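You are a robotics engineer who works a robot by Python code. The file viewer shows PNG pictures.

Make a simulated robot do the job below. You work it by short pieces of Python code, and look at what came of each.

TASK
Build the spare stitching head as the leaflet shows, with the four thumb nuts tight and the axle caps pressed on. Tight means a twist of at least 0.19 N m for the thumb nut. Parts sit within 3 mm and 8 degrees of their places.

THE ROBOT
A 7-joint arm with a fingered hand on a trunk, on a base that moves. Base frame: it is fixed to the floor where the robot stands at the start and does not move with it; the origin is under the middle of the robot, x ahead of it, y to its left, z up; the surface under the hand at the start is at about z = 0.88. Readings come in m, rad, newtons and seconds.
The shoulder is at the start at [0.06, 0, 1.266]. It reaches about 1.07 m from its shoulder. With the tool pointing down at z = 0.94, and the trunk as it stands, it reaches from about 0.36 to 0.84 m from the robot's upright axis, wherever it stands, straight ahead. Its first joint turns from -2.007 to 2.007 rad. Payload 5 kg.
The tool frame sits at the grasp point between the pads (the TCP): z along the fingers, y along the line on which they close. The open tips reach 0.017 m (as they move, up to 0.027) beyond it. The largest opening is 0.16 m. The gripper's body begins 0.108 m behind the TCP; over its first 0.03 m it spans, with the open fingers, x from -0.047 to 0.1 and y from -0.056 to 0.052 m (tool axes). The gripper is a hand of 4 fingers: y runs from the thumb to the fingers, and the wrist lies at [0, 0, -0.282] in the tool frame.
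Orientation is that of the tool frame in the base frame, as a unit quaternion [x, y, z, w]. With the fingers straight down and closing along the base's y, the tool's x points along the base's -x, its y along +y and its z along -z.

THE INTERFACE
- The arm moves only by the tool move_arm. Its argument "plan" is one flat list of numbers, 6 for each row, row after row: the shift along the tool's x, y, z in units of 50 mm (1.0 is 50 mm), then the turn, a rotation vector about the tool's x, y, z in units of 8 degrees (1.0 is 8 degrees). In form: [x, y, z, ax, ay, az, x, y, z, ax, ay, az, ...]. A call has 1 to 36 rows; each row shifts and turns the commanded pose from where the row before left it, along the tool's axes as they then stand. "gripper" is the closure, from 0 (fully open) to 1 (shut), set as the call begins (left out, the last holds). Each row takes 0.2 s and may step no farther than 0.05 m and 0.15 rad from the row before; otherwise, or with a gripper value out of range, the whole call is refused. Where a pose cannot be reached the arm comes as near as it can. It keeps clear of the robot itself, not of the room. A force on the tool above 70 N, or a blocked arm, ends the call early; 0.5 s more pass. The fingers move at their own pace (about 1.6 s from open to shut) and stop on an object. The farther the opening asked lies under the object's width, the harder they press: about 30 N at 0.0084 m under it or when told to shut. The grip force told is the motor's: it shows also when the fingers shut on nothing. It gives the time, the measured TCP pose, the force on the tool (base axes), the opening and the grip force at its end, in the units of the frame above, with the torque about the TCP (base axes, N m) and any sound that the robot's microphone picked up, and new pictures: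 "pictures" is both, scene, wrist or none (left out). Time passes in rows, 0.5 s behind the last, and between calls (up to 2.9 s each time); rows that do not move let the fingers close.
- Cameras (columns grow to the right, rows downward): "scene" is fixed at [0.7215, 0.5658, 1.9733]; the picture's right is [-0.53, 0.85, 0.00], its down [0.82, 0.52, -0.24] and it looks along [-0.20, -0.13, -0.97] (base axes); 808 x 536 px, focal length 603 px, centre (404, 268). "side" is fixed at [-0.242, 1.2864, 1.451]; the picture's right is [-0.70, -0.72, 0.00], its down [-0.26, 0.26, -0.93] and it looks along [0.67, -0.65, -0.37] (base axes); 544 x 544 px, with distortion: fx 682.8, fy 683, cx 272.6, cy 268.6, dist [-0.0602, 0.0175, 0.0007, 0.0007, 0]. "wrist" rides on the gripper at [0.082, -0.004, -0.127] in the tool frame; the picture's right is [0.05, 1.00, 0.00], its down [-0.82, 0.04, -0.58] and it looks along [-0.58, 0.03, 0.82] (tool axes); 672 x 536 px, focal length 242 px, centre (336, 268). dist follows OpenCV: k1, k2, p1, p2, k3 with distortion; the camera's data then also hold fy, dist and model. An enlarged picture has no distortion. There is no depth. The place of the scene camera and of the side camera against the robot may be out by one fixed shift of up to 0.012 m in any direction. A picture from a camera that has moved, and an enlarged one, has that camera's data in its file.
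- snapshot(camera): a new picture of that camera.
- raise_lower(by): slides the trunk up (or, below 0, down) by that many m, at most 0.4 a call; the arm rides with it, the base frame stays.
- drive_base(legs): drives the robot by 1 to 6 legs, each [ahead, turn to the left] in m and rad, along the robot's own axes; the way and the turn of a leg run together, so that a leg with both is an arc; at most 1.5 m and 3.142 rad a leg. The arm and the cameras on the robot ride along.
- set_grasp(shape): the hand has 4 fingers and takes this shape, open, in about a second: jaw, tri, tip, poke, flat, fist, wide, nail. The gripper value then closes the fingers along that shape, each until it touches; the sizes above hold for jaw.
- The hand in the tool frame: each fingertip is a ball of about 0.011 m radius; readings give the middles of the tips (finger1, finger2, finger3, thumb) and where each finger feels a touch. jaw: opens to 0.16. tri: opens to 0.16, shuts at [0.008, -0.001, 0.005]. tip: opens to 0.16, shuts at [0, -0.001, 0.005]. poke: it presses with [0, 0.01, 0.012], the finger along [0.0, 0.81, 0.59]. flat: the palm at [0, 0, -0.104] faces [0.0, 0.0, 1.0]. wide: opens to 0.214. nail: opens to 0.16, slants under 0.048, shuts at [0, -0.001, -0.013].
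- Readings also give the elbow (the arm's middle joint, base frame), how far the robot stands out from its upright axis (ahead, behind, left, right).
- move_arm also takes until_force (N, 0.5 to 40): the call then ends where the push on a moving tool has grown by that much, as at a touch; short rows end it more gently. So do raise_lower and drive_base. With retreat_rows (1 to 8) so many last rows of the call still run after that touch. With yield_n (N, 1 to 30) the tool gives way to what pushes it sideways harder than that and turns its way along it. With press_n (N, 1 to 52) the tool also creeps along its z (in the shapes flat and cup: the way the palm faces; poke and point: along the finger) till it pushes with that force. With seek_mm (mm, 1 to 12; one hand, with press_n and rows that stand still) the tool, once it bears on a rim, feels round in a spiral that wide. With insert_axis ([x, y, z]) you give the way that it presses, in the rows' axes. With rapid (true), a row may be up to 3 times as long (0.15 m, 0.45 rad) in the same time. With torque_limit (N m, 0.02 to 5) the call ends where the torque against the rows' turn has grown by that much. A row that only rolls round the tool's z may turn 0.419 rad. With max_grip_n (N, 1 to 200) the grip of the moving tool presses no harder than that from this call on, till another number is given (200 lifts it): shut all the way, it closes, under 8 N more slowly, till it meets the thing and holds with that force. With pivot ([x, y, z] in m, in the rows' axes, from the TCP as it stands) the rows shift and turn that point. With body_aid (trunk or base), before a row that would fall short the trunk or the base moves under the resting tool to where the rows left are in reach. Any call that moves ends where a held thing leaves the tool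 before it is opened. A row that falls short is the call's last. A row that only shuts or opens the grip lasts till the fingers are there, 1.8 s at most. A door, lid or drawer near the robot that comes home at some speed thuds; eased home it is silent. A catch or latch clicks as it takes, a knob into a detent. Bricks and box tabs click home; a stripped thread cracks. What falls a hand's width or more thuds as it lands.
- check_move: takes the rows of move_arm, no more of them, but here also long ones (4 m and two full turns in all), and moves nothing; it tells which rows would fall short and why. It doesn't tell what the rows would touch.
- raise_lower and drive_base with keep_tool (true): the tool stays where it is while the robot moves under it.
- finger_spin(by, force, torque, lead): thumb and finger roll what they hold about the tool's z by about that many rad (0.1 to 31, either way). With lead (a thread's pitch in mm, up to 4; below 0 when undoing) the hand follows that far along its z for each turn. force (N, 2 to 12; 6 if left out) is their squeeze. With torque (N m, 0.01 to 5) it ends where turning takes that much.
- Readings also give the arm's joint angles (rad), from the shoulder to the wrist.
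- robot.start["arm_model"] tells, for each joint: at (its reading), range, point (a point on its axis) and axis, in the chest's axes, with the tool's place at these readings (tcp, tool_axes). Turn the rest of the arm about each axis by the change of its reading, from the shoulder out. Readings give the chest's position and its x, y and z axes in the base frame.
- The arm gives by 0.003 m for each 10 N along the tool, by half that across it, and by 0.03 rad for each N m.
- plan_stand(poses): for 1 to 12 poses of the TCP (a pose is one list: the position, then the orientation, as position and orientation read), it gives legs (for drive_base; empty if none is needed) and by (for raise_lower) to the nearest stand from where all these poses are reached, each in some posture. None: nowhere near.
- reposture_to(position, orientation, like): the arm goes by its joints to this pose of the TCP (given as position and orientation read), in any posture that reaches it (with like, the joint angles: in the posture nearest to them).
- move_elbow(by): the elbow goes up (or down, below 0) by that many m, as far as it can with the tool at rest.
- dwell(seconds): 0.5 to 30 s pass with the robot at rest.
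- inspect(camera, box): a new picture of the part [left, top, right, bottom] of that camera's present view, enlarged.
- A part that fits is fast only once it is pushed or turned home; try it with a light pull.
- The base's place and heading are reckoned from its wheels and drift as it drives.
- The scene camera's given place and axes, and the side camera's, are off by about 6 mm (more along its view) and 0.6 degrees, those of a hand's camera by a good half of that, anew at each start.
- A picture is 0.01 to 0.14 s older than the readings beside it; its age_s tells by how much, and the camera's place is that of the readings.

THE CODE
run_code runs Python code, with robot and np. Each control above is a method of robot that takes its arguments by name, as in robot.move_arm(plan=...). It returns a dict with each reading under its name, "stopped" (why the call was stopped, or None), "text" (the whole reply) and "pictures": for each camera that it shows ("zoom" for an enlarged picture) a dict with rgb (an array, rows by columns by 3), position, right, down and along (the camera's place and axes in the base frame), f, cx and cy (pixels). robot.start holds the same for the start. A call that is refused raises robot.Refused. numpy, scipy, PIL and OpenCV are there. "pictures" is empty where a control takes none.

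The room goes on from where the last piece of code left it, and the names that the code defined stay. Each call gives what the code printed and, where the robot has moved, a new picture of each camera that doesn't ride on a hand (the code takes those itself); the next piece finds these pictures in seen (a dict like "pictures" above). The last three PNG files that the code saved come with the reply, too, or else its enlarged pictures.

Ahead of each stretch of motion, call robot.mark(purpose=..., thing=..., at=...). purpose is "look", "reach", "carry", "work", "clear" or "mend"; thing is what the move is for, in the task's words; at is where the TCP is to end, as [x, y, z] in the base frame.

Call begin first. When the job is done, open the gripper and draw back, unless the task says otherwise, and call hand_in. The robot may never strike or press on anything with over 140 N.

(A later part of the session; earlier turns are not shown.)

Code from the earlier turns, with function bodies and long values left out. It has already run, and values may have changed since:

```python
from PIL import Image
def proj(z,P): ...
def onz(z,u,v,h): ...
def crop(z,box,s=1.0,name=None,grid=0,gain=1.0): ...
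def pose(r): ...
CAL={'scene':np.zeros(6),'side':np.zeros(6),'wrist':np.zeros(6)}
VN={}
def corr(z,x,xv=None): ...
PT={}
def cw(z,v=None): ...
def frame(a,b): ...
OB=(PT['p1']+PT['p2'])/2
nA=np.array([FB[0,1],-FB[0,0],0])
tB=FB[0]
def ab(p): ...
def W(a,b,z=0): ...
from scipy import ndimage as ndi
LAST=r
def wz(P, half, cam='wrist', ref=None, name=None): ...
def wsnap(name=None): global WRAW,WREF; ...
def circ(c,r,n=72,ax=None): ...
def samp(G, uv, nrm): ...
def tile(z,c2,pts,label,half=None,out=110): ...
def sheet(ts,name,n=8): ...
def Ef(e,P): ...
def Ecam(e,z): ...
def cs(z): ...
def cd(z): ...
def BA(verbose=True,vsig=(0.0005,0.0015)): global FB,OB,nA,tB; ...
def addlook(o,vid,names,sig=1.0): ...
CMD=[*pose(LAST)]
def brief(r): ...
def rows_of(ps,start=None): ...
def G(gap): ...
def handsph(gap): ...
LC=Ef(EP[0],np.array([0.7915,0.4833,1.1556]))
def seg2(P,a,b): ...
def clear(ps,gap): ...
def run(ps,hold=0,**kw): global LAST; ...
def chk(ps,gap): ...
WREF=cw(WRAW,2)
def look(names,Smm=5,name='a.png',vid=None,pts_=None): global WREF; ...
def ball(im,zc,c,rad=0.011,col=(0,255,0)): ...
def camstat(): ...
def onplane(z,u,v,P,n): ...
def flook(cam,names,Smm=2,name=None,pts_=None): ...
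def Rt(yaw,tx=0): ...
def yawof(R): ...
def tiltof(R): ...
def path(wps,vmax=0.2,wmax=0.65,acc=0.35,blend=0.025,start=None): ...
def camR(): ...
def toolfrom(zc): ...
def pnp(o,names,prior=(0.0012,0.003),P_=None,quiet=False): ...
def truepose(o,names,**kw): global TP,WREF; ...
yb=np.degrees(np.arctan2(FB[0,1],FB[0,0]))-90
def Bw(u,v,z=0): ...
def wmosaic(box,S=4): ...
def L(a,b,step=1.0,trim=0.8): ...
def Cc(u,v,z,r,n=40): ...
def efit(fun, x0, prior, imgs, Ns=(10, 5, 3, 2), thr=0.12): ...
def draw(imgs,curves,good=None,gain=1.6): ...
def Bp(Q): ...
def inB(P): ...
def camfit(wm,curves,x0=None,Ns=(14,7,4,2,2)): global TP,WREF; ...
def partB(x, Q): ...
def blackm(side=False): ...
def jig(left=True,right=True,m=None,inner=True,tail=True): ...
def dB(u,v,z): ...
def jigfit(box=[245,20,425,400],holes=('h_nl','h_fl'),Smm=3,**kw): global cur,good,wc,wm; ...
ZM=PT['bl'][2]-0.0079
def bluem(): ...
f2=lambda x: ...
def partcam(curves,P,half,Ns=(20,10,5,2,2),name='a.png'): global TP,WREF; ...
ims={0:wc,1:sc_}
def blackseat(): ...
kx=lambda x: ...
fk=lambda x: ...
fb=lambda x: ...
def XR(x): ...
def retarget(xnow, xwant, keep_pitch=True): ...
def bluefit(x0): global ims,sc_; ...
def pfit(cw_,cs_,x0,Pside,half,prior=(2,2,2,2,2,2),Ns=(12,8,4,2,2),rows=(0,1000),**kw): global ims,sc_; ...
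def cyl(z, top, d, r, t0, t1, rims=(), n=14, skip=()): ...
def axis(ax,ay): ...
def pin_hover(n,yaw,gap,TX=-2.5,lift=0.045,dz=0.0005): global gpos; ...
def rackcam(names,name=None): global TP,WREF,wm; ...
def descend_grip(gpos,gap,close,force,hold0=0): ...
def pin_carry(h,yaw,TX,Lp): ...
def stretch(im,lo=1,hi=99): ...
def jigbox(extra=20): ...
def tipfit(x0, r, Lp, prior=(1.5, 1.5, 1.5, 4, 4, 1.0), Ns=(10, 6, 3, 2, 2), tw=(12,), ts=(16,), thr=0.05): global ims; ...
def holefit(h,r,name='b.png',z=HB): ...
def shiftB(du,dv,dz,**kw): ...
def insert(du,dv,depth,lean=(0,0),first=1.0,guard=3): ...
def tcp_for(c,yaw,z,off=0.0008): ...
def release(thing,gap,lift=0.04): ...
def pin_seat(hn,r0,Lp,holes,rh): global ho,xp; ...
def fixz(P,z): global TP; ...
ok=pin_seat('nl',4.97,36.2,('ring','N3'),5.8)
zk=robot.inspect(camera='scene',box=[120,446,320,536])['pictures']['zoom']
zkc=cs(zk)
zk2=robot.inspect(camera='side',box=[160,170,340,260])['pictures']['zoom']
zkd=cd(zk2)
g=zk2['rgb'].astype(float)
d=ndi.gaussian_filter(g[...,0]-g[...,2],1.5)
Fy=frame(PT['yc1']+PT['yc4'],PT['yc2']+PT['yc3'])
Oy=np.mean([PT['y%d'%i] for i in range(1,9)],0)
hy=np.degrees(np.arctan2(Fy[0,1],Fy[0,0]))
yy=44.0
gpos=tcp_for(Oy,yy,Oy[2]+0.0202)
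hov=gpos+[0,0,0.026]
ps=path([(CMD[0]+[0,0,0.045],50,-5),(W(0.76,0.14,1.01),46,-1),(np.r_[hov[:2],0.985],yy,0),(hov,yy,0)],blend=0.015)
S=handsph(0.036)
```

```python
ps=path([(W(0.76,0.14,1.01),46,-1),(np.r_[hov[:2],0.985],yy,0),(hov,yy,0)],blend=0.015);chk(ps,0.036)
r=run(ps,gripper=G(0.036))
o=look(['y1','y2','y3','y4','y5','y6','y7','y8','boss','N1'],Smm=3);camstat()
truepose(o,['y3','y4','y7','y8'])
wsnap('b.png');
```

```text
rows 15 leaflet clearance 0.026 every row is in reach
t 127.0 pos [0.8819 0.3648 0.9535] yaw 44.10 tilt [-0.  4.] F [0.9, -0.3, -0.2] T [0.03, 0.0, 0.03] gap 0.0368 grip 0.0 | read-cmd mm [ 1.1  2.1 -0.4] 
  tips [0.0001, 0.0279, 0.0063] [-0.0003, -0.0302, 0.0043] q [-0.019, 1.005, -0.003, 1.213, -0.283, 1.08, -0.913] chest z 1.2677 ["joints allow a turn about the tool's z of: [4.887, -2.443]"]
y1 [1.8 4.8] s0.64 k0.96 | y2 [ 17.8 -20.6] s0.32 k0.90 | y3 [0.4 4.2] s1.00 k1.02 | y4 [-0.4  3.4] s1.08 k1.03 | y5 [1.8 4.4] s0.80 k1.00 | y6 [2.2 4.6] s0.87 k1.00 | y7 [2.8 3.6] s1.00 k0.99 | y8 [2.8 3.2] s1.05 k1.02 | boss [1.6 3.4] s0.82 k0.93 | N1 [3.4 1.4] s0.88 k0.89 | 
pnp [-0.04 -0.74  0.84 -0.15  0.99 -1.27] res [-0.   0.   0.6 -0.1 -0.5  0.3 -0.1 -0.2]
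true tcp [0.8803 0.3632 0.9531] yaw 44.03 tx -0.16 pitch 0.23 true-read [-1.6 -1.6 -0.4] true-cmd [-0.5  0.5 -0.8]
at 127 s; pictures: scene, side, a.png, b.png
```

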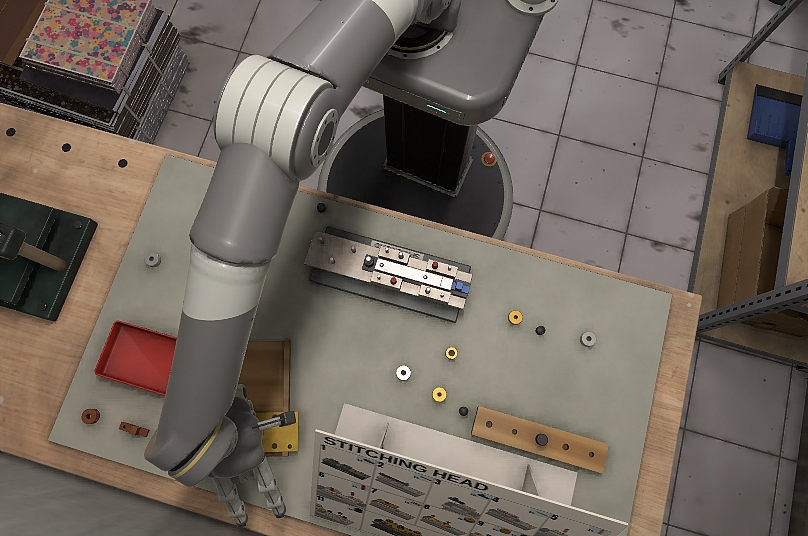

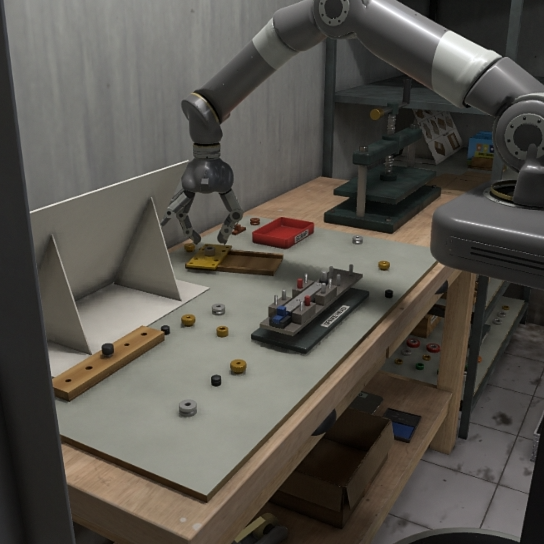

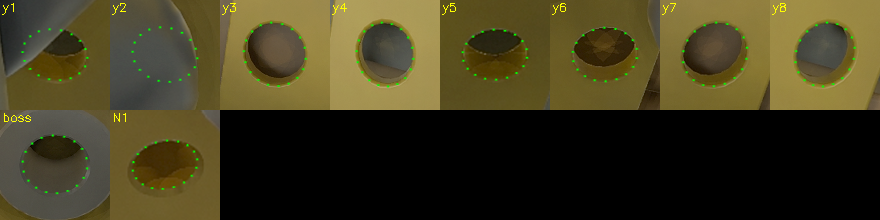

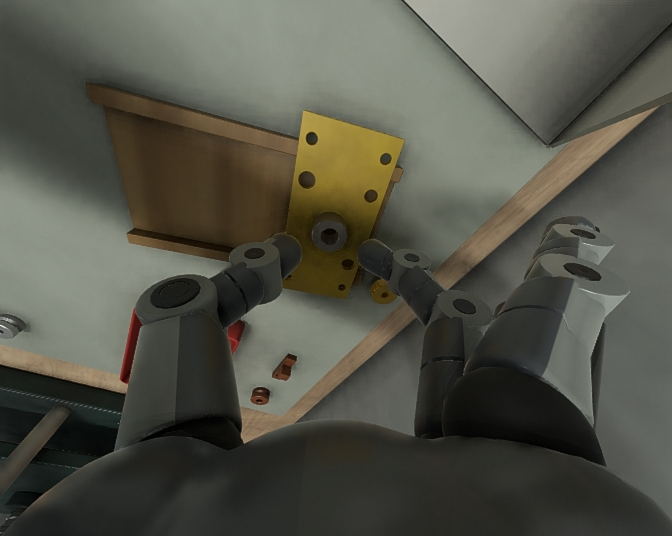

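```python
truepose(o,['y3','y4','y7','y8','y5','y6','y1'])
ok=descend_grip(gpos,None,0.015,25)
if not ok:
    r=run(path([(CMD[0]+[0,0,0.0003],yy,0)]),gripper=G(0.015),max_grip_n=25,hold=2)
wsnap();zt=wz(Oy+[0,0,0.01],0.04,name='a.png');zs=wz(Oy+[0,0,0.01],0.04,'side',name='b.png')
```

```text
pnp [ 0.05 -0.81  0.65  0.68  1.52 -1.12] res [ 0.2 -0.1  0.8  0.  -0.5  0.1 -0.3 -0.2  0.4  0.1 -0.1 -0.1 -0.5  0.1]
true tcp [0.8802 0.3632 0.9533] yaw 44.02 tx -0.13 pitch 0.18 true-read [-1.7 -1.6 -0.2] true-cmd [-0.6  0.5 -0.6]
t 128.6 pos [0.8811 0.3633 0.9276] yaw 44.10 tilt [4. 5.] F [-0.2, 0.1, -1.5] T [0.0, 0.0, 0.04] gap 0.0368 grip 0.0 | read-cmd mm [ 0.3  0.6 -0.3] 
  tips [0.0001, 0.0279, 0.0063] [-0.0003, -0.0302, 0.0043] q [-0.017, 1.045, 0.0, 1.208, -0.272, 1.037, -0.899] chest z 1.2677 ["joints allow a turn about the tool's z of: [4.712, -2.443]"]
t 129.7 pos [0.881  0.3634 0.9271] yaw 44.21 tilt [2. 6.] F [0.5, 0.1, 0.2] T [0.0, -0.03, 0.04] gap 0.0218 grip 23.1 | read-cmd mm [ 0.2  0.7 -0.8] 
  tips [0.0, 0.0184, 0.0048] [0.0005, -0.0232, 0.0043] q [-0.017, 1.045, 0.0, 1.208, -0.272, 1.037, -0.899] chest z 1.2677 ['mean force: [-0.24, 0.16, 0.34]', 'touch: [-, [-0.0013, 0.0114, 0.0051], -, [0.0026, -0.013, 0.0034]]', "joints allow a turn about the tool's z of: [4.712, -2.443]"]
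at 130 s; pictures: scene, side, a.png, b.png
```

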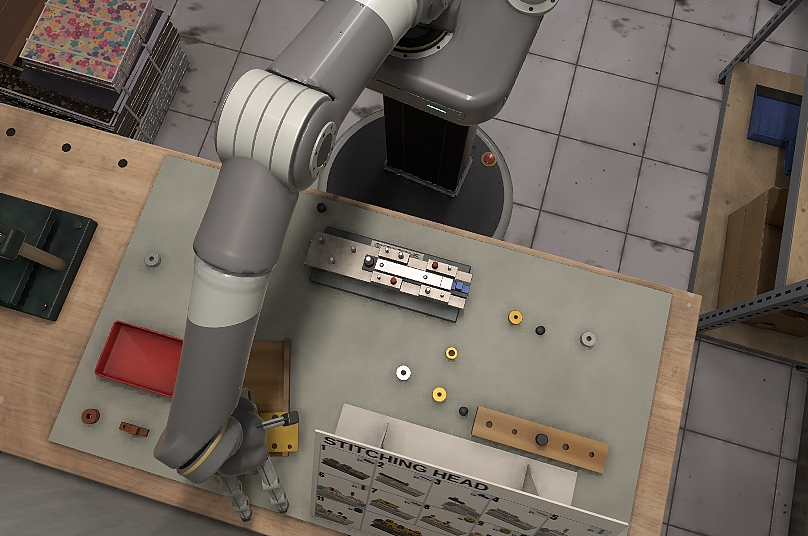

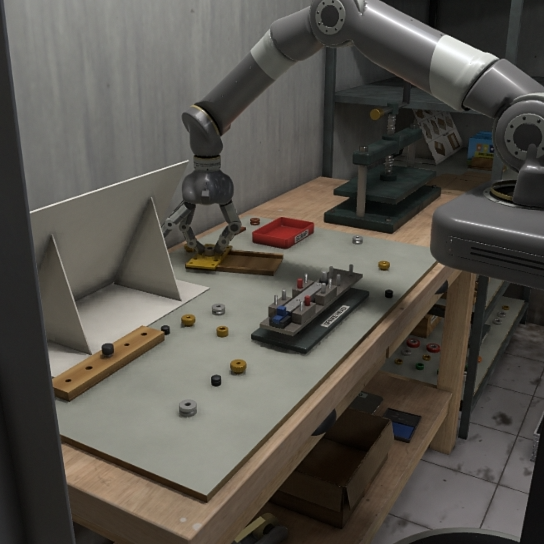

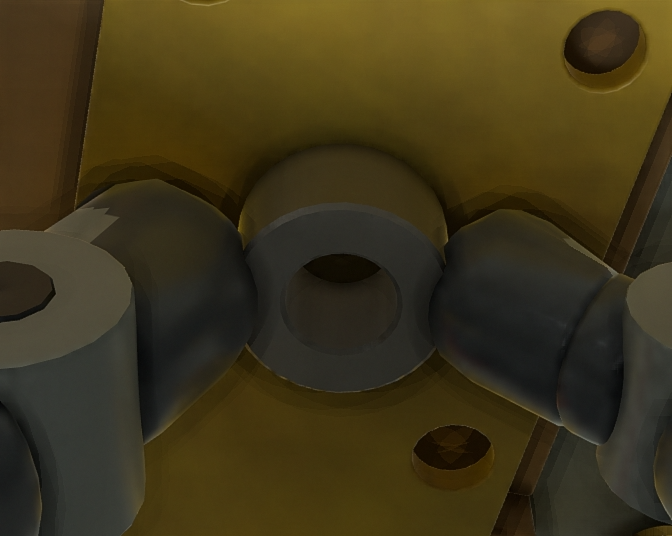

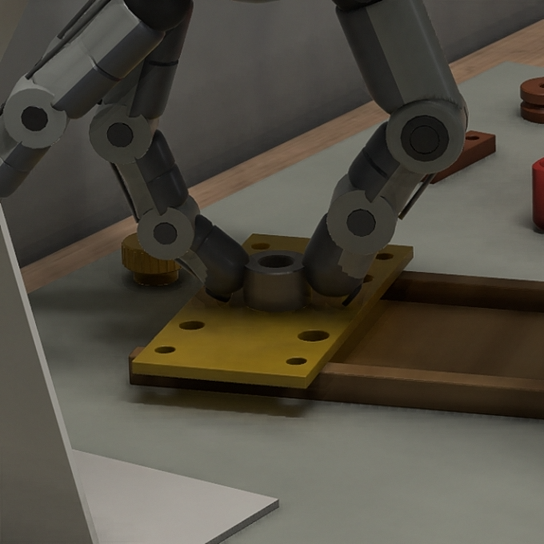

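```python
robot.mark(purpose='carry',thing='yellow plate',at=[float(x) for x in Bw(20,0,44.5)])
r=run(path([(CMD[0]+[0,0,0.02],yy,0)],vmax=0.05))
zs=wz(Oy+[0,0,0.025],0.045,'side',name='c.png')
if r['gripper_force']>15 and r['ft_force'][2]<-1.5 and not r['stopped']:
    yp=yy-(hy-90-yb)
    hov=tcp_for(Bw(20,0),yp,OB[2]+0.0685)
    ps=path([(CMD[0]+[0,0,0.035]-nA*0.01,yy,0),(W(0.78,0.135,1.012),38,0),(np.r_[hov[:2],1.02],yp,0),(hov,yp,0)],vmax=0.14,acc=0.25,blend=0.012);chk(ps,0.025)
    r=run(ps)
    wsnap('b.png');zs=wz(Bw(20,0,40),0.06,'side',name='a.png')
```

```text
t 130.8 pos [0.8818 0.3648 0.948 ] yaw 44.10 tilt [2. 4.] F [0.9, 0.1, -3.9] T [0.0, 0.0, 0.01] gap 0.0224 grip 25.8 | read-cmd mm [1.  2.1 0.1] 
  tips [0.0, 0.0184, 0.0048] [0.0007, -0.0222, 0.003] q [-0.017, 1.011, -0.002, 1.215, -0.281, 1.068, -0.908] chest z 1.2677 ['touch: [-, [-0.0014, 0.0116, 0.0044], -, [0.0015, -0.013, 0.0039]]', "joints allow a turn about the tool's z of: [4.887, -2.443]"]
rows 19 leaflet clearance 0.031 every row is in reach
t 135.1 pos [0.5098 0.454  1.001 ] yaw 26.66 tilt [-8.  2.] F [-0.5, 0.5, -3.8] T [0.0, -0.03, -0.03] gap 0.0224 grip 25.4 | read-cmd mm [-0.2  0.  -0.1] 
  tips [0.0, 0.0184, 0.0048] [0.0007, -0.0222, 0.003] q [-0.435, 0.321, -0.005, 2.375, -0.12, 0.524, -0.04] chest z 1.2677 ['touch: [-, [-0.0007, 0.0115, 0.005], -, [0.0013, -0.0124, 0.004]]', "joints allow a turn about the tool's z of: [4.887, -3.665]"]
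at 135 s; pictures: scene, side, c.png, b.png, a.png
```

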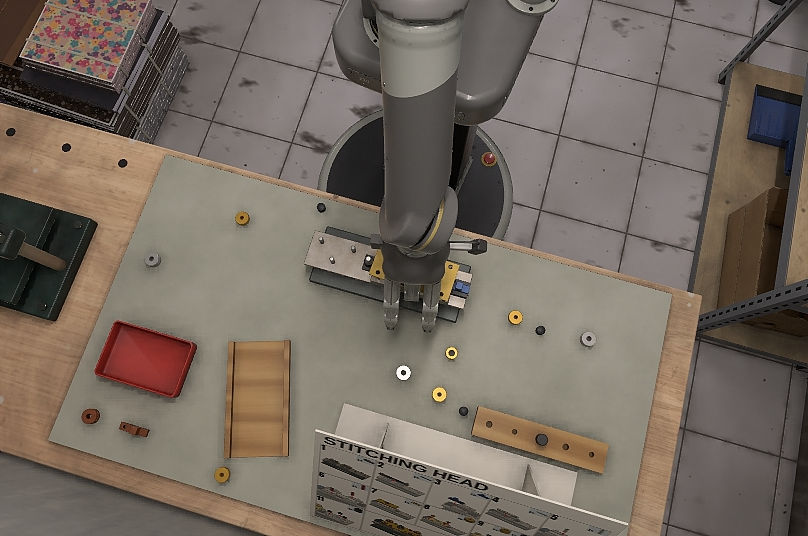

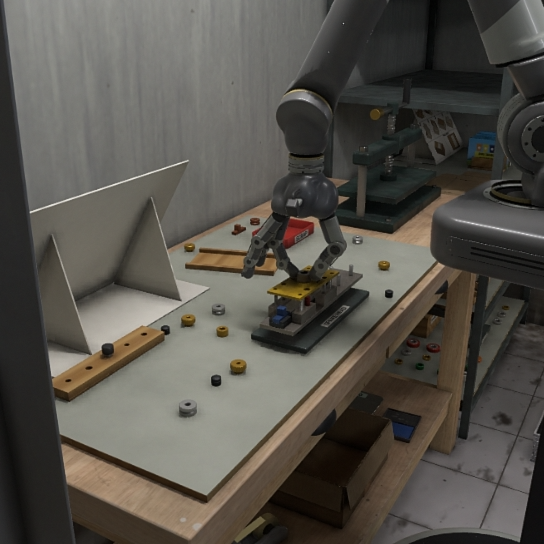

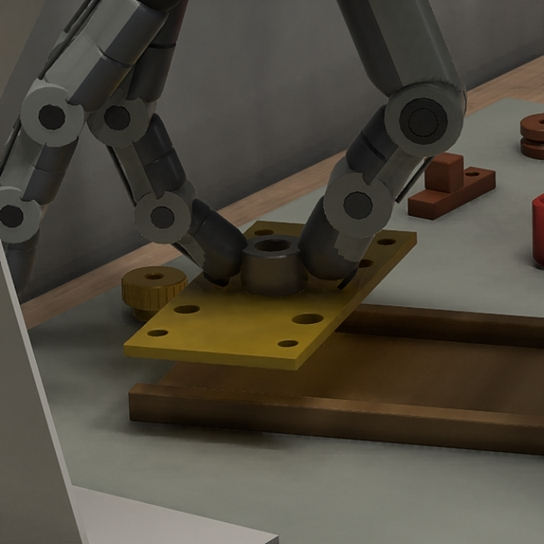

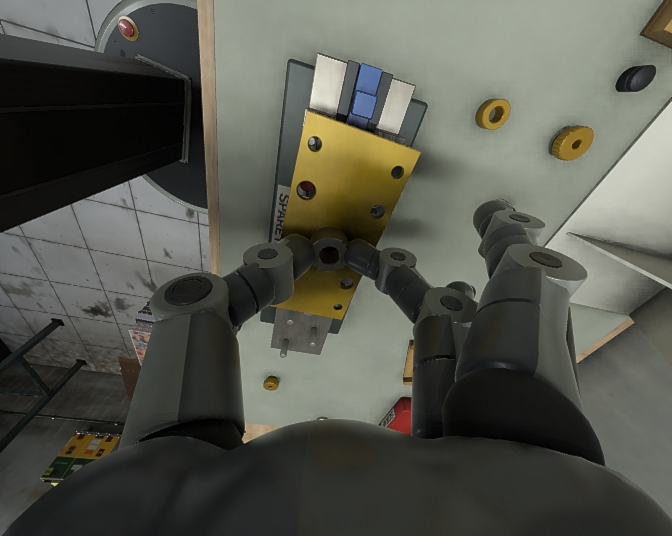

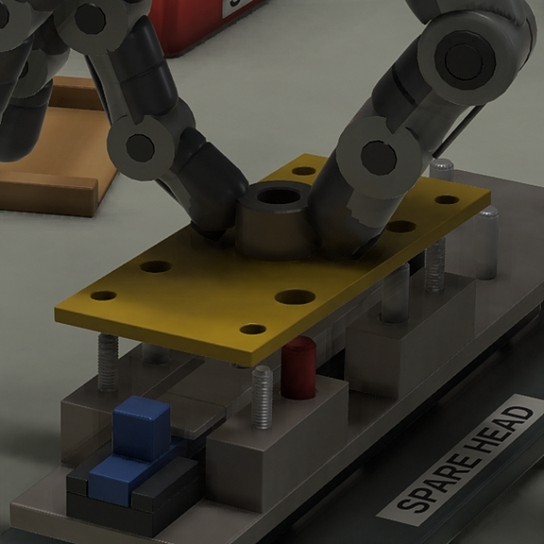

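```python
YH=[(sx*56.55,sy*24.75,3.75) for sx in(1,-1) for sy in(1,-1)]+[(30.8,23.3,5.85),(-30.8,-23.3,5.85),(30.8,-23.3,4.85),(-30.8,23.3,4.85)]
ye=[L((-70.3,32.5,0),(70.3,32.5,0),1.5),L((-70.3,-32.5,0),(70.3,-32.5,0),1.5),L((70.3,-32.5,0),(70.3,32.5,0),1.5),L((-70.3,-32.5,0),(-70.3,32.5,0),1.5)]
yw=ye+[Cc(u,v,0,r_) for u,v,r_ in YH]
ysd=yw+[L((70.3,-32.5,-4.2),(70.3,32.5,-4.2),1.5),L((70.3,32.5,-4.2),(-70.3,32.5,-4.2),1.5)]
def yelfit(x0,Ns=(12,8,4,2,2)):
    global TP,WREF,ims
    wsnap();camstat();wm=wmosaic([255,35,440,370],4)
    sd_=cd(wz(Bw(20,0,x0[2]-8),0.055,'side'));sn=cs(wz(Bw(20,0,x0[2]),0.05,'scene'))
    ims={0:wm,1:sd_,2:sn};J=[Bp(c) for c in jig(left=False,right=False)[:4]+jig(left=False,right=False)[-3:]]
    def f(x):
        z=corr(wm,CAL['wrist'],x[6:])
        return [(0,proj(z,c)) for c in J]+[(0,proj(z,partB(x[:6],c))) for c in yw]+[(1,proj(sd_,partB(x[:6],c))) for c in ysd]+[(2,proj(sn,partB(x[:6],c))) for c in yw]
    x,sd,g=efit(f,np.r_[x0,np.zeros(6)],[2,2,2,3,2,2]+[.001]*3+[.0025]*3,ims,Ns=Ns)
    VN['now']=x[6:];WREF=cw(WRAW,'now');TP=toolfrom(WREF)
    print('PLATE',x[:6].round(2),sd[:6].round(2),'cam',(x[6:]*1000).round(1),'inl %.2f'%g.mean(),'tcp',inB(TP[0]).round(2),'true-cmd',((TP[0]-CMD[0])*1000).round(1))
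    D=draw(ims,f(x),g);Image.fromarray(D[0][::1]).resize((555,1005)).save('a.png');Image.fromarray(D[1]).save('b.png');Image.fromarray(D[2]).save('c.png');return x[:6]
xy=yelfit([20,0,48.3,-2,0,0],Ns=(16,10,6,3,2,2))
```

```text
PLATE [19.94  0.36 49.11  1.4   0.17 -3.15] [0.07 0.05 0.05 0.09 0.05 0.04] cam [ 1.6 -0.7  0.5  1.3 -2.3 -2.3] inl 0.53 tcp [20.11 -0.82 67.65] true-cmd [ 0.  -0.  -0.9]
at 135 s; pictures: a.png, b.png, c.png
```

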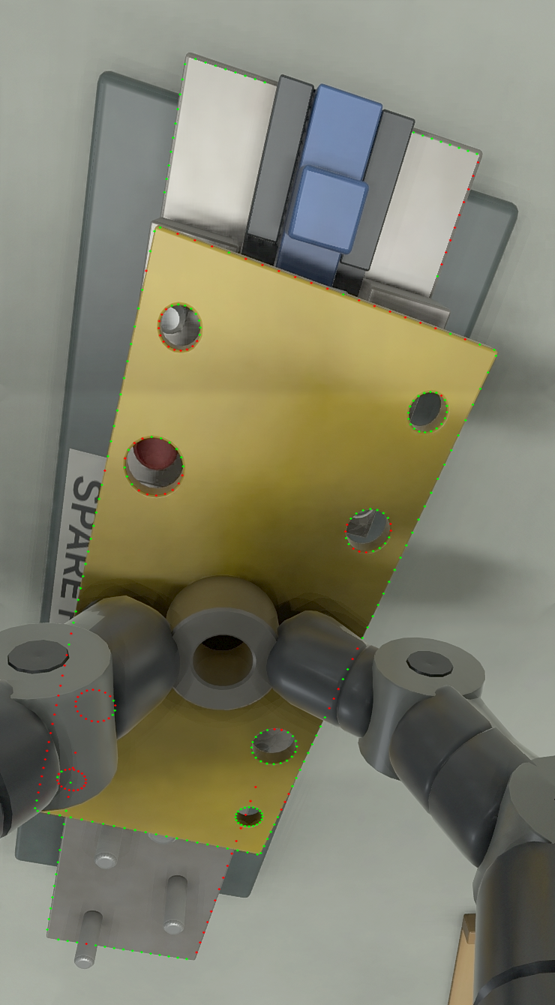

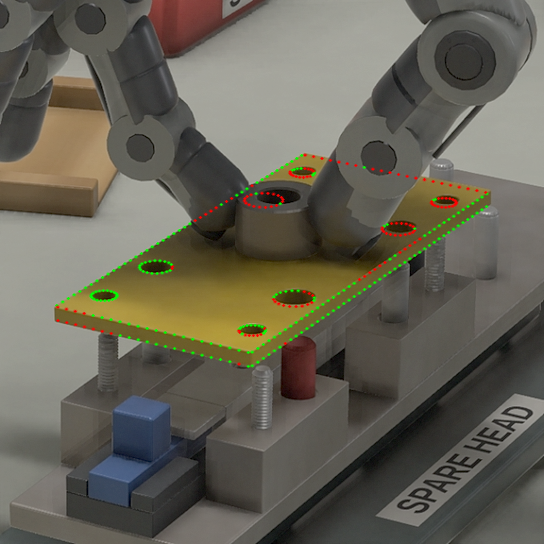

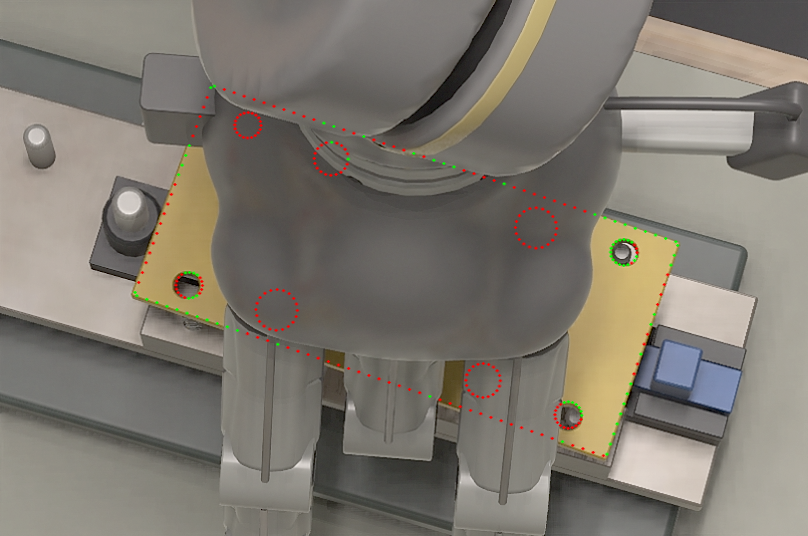

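```python
xn=xy.copy();xn[4]=0
wp=retarget(xn,[19.9,0,44.8,0,0,0]);print(inB(wp[0]),wp[1:])
r=run(path([wp],vmax=0.012,wmax=0.08),until_force=3)
xy=yelfit([19.9,0,44.8,0,0.2,0],Ns=(10,6,3,2,2))
```

```text
[20.1345 -0.7217 63.3593] (np.float64(29.39795642802318), np.float64(-1.3580329568026983))
t 136.4 pos [0.5087 0.455  0.9985] yaw 29.43 tilt [14. 13.] F [-0.1, 0.9, -3.7] T [0.01, 0.01, -0.01] gap 0.0224 grip 25.2 | read-cmd mm [-1.2  1.   2.6] 
  tips [0.0, 0.0184, 0.0048] [0.0007, -0.0222, 0.003] q [-0.424, 0.321, 0.007, 2.396, -0.117, 0.469, -0.066] chest z 1.2677 ['touch: [-, [-0.0015, 0.0126, 0.0048], -, [0.0004, -0.0128, 0.0038]]', "joints allow a turn about the tool's z of: [4.887, -3.665]"]
PLATE [20.56 -0.09 45.19  0.01 -0.13 -0.31] [0.08 0.06 0.06 0.09 0.05 0.04] cam [ 0.9 -1.5  1.   1.1 -0.1  0.8] inl 0.54 tcp [20.66 -0.77 63.89] true-cmd [-0.1  0.5  0.5]
at 136 s; pictures: scene, side, a.png, b.png, c.png
```

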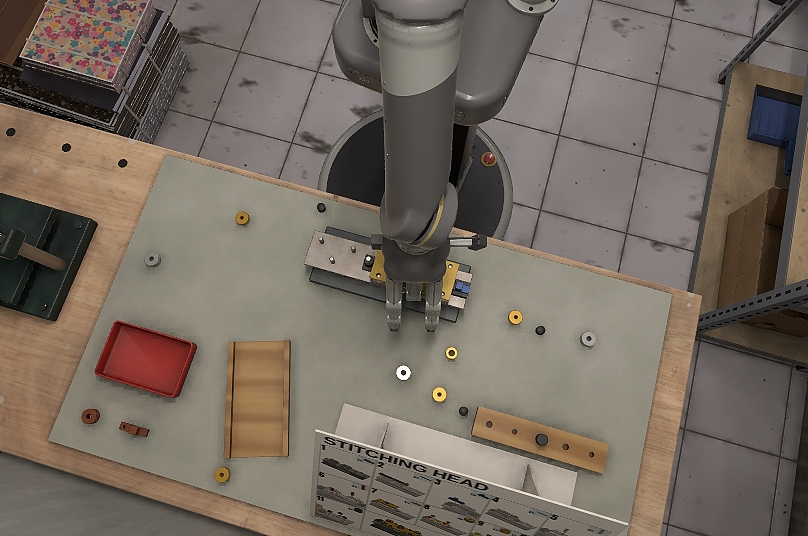

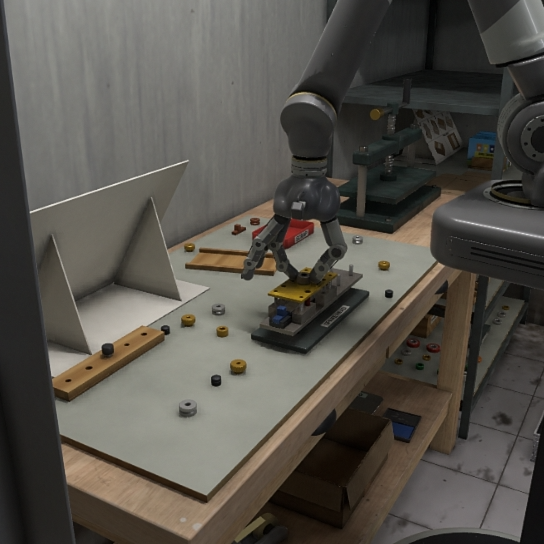

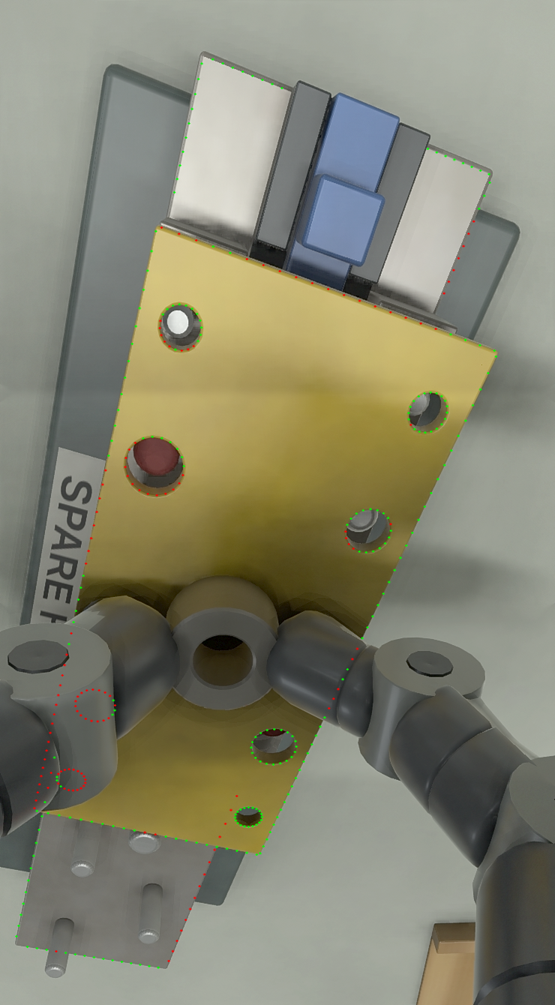

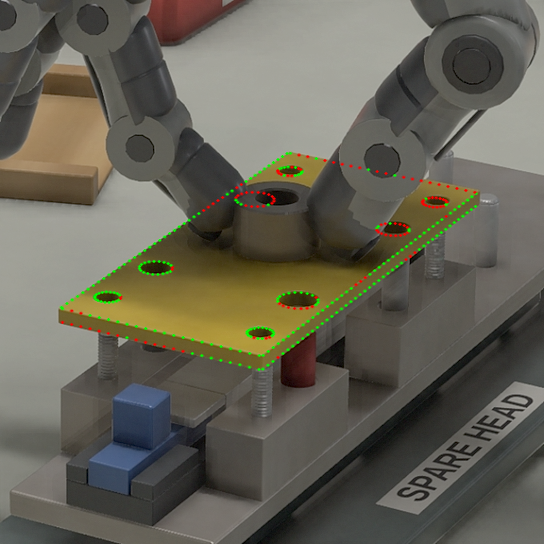

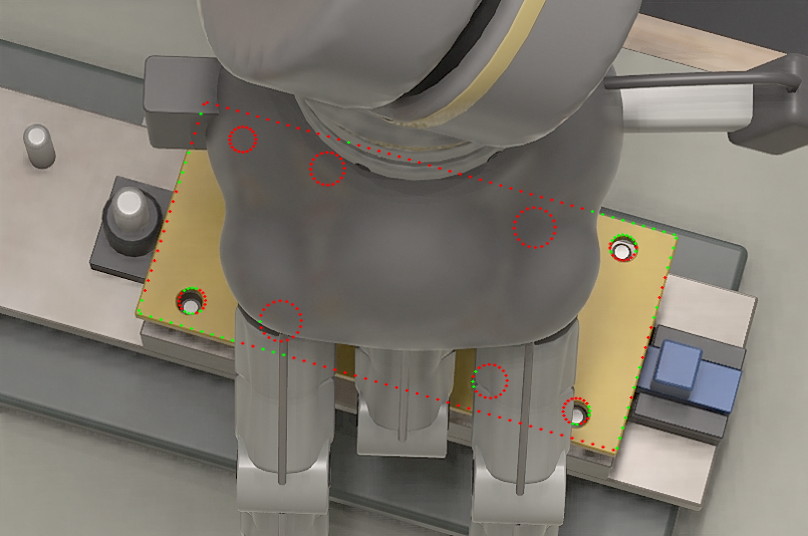

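```python
CMD[0]=TP[0].copy();y=yawof(CMD[1])+0.28;t=tiltof(CMD[1])
p=CMD[0]+dB(-0.5,0.1,0)
r=run(path([(p+[0,0,-0.002],y,t),(p+dB(-0.2,0.1,-22),y,t)],vmax=0.01,blend=0.0005),until_force=4)
print(inB(pose(r)[0]))
zs=wz(Bw(20,0,30),0.055,'side',name='a.png');wsnap();zt=wz(Bw(45,0,25),0.06,name='b.png')
```

```text
t 139.4 pos [0.5095 0.4541 0.9773] yaw 29.84 tilt [14. 13.] F [0.9, -0.1, -2.3] T [0.01, -0.04, -0.02] gap 0.0223 grip 24.5 | read-cmd mm [-0.3  0.3  2.9] 
  tips [0.0, 0.0184, 0.0048] [0.0007, -0.0222, 0.003] q [-0.421, 0.377, 0.01, 2.395, -0.103, 0.403, -0.056] chest z 1.2677 ['touch: [-, [-0.0009, 0.0121, 0.0052], -, [0.001, -0.0136, 0.0044]]', "joints allow a turn about the tool's z of: [4.887, -3.84]", "stopped in row 12: the force on the tool changed by as much as was asked; the commanded pose now lies on the row's line, as far along as the tool got"]
STOPPED: stopped in row 12: the force on the tool changed by as much as was asked; the commanded pose now lies on the row's line, as far along as the tool got
[20.3805 -0.3356 44.7498]
at 139 s; pictures: scene, side, a.png, b.png
```

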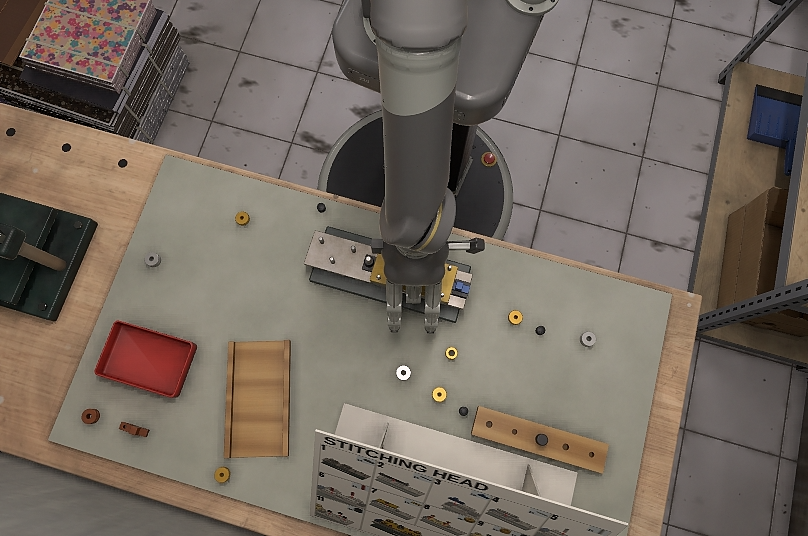

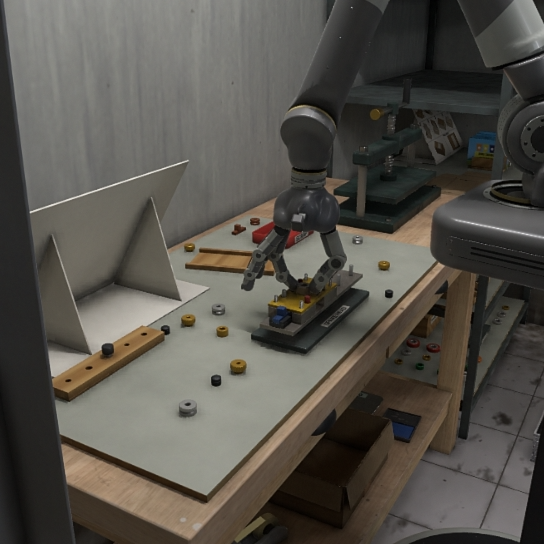

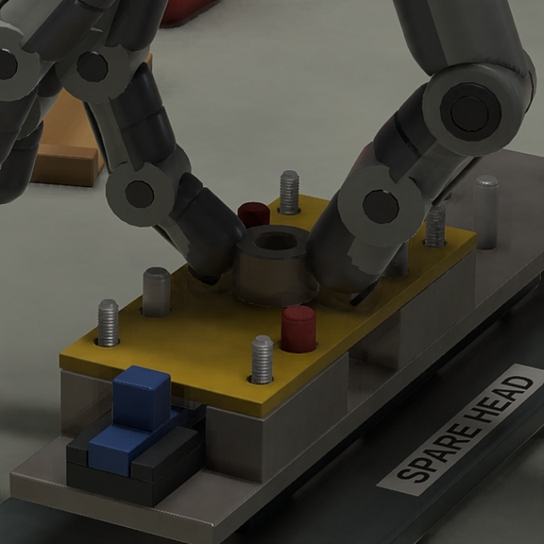

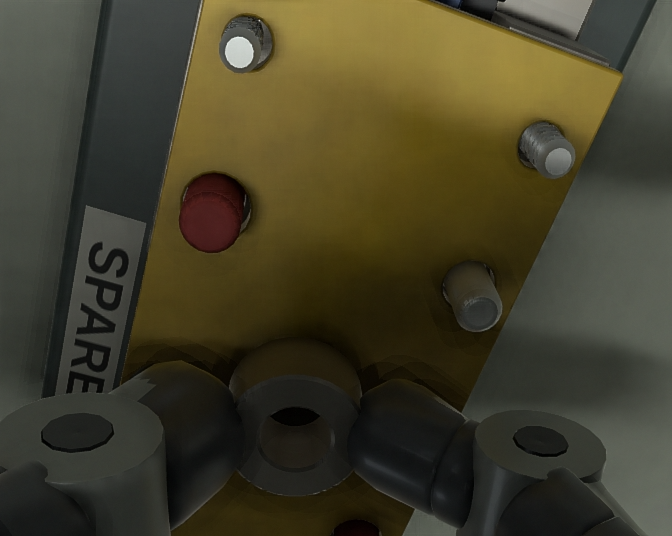

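```python
r=release('yellow plate',0.036)
f=flook('scene',['N3','N2','N4','N1','R1','R2','R3','ring'],Smm=3)
yn=5.0
gpos=tcp_for(PT['N3'],yn,ZM+0.0200)
robot.mark(purpose='reach',thing='thumb nut',at=[float(x) for x in gpos])
hov=gpos+[0,0,0.025]
ps=path([(CMD[0]+[0,0,0.035],yawof(CMD[1]),0),(np.r_[hov[:2]-tB[:2]*0.01,0.995],yn,0),(hov,yn,0)],blend=0.015);chk(ps,0.036)
r=run(ps)
wsnap('b.png');camstat()
zt=wz(PT['N3'],0.03,name='a.png')
zs=cd(wz(Bw(76.5,24.7,31),0.005,'side'));c=proj(zs,Bw(76.5,24.7,31));zz=crop(zs,[c[0]-40,c[1]-50,c[0]+40,c[1]+50],6,'c.png',gain=1.3)
t=np.arange(25.5,36,0.05);pr=np.mean([ndi.map_coordinates(zs['rgb'].mean(2),(proj(zs,Bp(np.c_[t*0+76.5,t*0+24.7,t]))+[dx,0]-0.5)[:,::-1].T,order=3) for dx in(-3,-1,1,3)],0)
pr=(pr-ndi.gaussian_filter1d(pr,25))*np.hanning(len(pr));per=np.arange(0.7,2.5,0.01);sp_=[abs((pr*np.exp(2j*np.pi*t/q)).sum()) for q in per];print('pitch',per[np.argmax(sp_)])
```

```text
t 140.9 pos [0.5096 0.4542 0.9771] yaw 29.84 tilt [14. 13.] F [0.0, -0.4, 0.5] T [0.04, 0.0, 0.0] gap 0.0396 grip 0.0 | read-cmd mm [ 0.1  0.1 -0.2] 
  tips [0.0002, 0.0291, 0.0064] [-0.0001, -0.0349, 0.004] q [-0.421, 0.379, 0.01, 2.395, -0.103, 0.405, -0.056] chest z 1.2677 ['mean force: [0.09, 0.18, 0.73]', 'touch: [-, [-0.0032, 0.0273, 0.0193], -, -]', "joints allow a turn about the tool's z of: [4.887, -3.84]"]
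N3 [0.4 0.6] s1.70 k1.03 | N2 [0.6 1. ] s1.86 k1.03 | N4 [0.6 1. ] s1.36 k0.99 | N1 [1.  0.8] s1.22 k1.03 | R1 [0.6 1.6] s1.31 k0.95 | R2 [0.8 0.4] s1.98 k1.04 | R3 [-0.6  0.8] s1.39 k1.03 | ring [0.6 0.6] s1.80 k1.02 | 
rows 11 leaflet clearance 0.136 every row is in reach
t 143.6 pos [0.473  0.6466 0.9366] yaw 5.43 tilt [ 1. -1.] F [-0.1, 0.1, 0.3] T [0.01, -0.02, -0.01] gap 0.0355 grip 0.0 | read-cmd mm [-1.2  0.4  0.7] 
  tips [-0.0001, 0.0288, 0.007] [-0.0005, -0.0303, 0.0041] q [-0.867, 0.642, -0.049, 2.04, -0.073, 0.531, 0.682] chest z 1.2677 ["joints allow a turn about the tool's z of: [3.665, -4.363]"]
pitch 1.0000000000000002
at 144 s; pictures: scene, side, b.png, a.png, c.png
```

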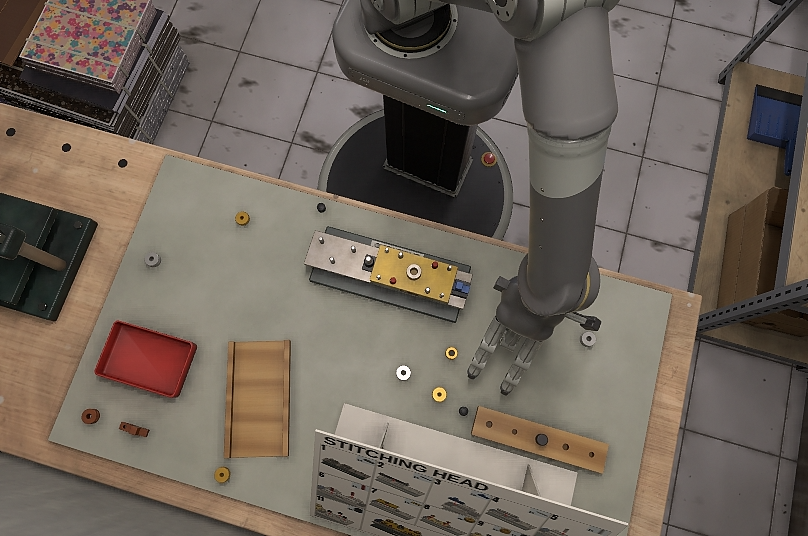

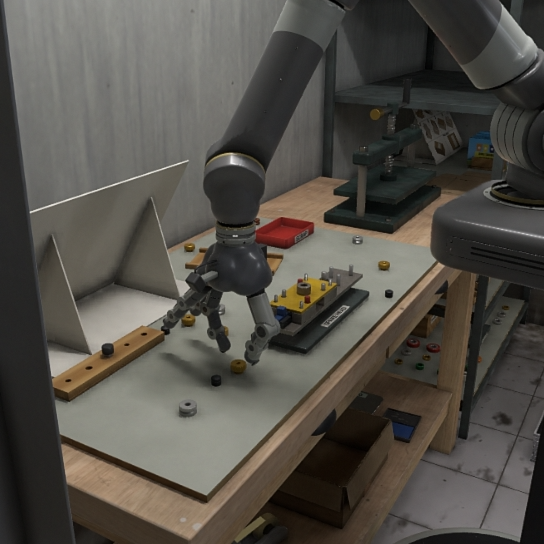

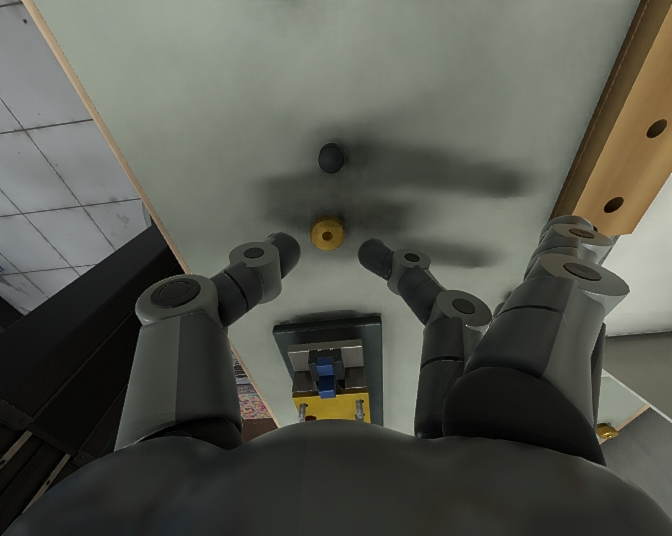

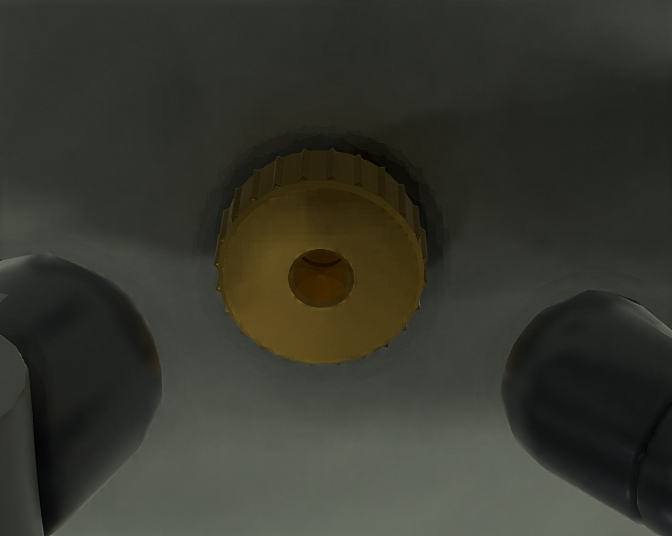

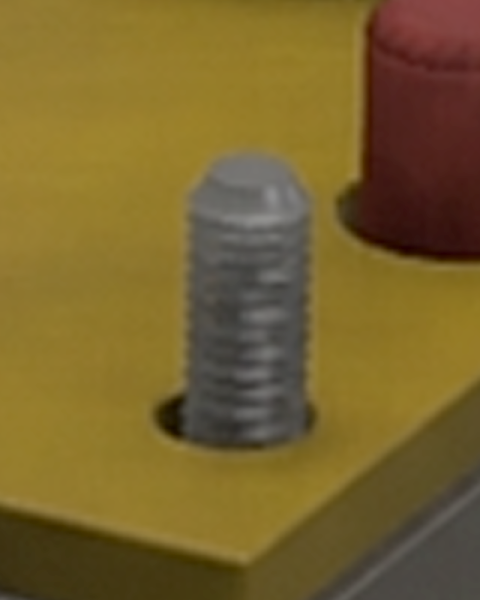

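```python
def roundpos(P,rings,z=None,half=0.022,Ns=(24,12,6,3,2),name=None,zt=None):
    # centre of a level round part in the (reported) wrist camera frame; rings: (r mm, dz mm)
    zc=cw(wz(P,half));P=np.array(P)
    f=lambda x:[(0,proj(zc,circ(P+[x[0]/1000,x[1]/1000,dz/1000],r_/1000*(1+x[2]/100),60))) for r_,dz in rings]
    x,sd,g=efit(f,[0,0,0],[2,2,1.0],{0:zc},Ns=Ns,thr=0.06)
    if name: Image.fromarray(draw({0:zc},f(x),g)[0]).save(name)
    return P+[x[0]/1000,x[1]/1000,0],x[2],g.mean(),zc
def roundcam(P,rings,ztrue=None,name='a.png'):
    global TP,WREF
    wsnap();c,k,inl,zc=roundpos(P,rings,name=name);tp=toolfrom(zc);p=tp[0]+(np.array(P)-c)
    if ztrue is None: ztrue=0.45*(pose(LAST)[0][2]-0.0006)+0.25*tp[0][2]+0.3*CMD[0][2]
    d=c-zc['position'];d=d/d[2];p=p+d*(ztrue-p[2]);TP=(p,tp[1])
    print('round: scale %.2f%% inl %.2f'%(k,inl),'tcp',p,'true-cmd',((p-CMD[0])*1000).round(1),'part in tool',(TP[1].T@(np.array(P)-p)*1000).round(2))
NUT=[(11.9,0),(3.75,0)]
roundcam(PT['N3'],NUT)
def touchdown(gpos,over=0.0015,gap=None):
    y=yawof(CMD[1]);t=tiltof(CMD[1]);CMD[0]=TP[0].copy()
    mid=np.r_[gpos[:2],gpos[2]+min(0.014,0.6*(CMD[0][2]-gpos[2]))];kw={} if gap is None else dict(gripper=G(gap))
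    ps=path([(mid,y,t),(gpos+[0,0,0.002],y,t)],vmax=0.025,blend=0.003);ps+=[(gpos+[0,0,0.002-k*(0.002+over)/3],ps[-1][1]) for k in(1,2,3)]
    return run(ps,until_force=2,**kw)
r=touchdown(gpos)
roundcam(PT['N3'],NUT,ztrue=ZM+0.0196)
zs=wz(PT['N3'],0.03,'side',name='b.png')
```

```text
round: scale 2.52% inl 0.50 tcp [0.4755 0.6466 0.936 ] true-cmd [1.3 0.3 0.1] part in tool [-0.17 -2.23 29.2 ]
t 145.8 pos [0.4727 0.6452 0.9107] yaw 5.27 tilt [3. 0.] F [-0.4, -0.9, 0.9] T [-0.02, 0.0, 0.03] gap 0.0356 grip 0.0 | read-cmd mm [-1.5 -1.   1.3] 
  tips [0.0004, 0.0283, 0.0066] [-0.0005, -0.0303, 0.0041] q [-0.866, 0.698, -0.044, 2.035, -0.054, 0.471, 0.696] chest z 1.2677 ['touch: [-, -, -, [0.0003, -0.0354, 0.0187]]', "joints allow a turn about the tool's z of: [3.491, -4.538]", "stopped in row 8: the force on the tool changed by as much as was asked; the commanded pose now lies on the row's line, as far along as the tool got"]
STOPPED: stopped in row 8: the force on the tool changed by as much as was asked; the commanded pose now lies on the row's line, as far along as the tool got
round: scale 0.54% inl 0.71 tcp [0.4743 0.6456 0.9105] true-cmd [ 1.6  0.4 -0.2] part in tool [ 0.61 -0.92  3.7 ]
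at 146 s; pictures: scene, side, a.png, b.png
```

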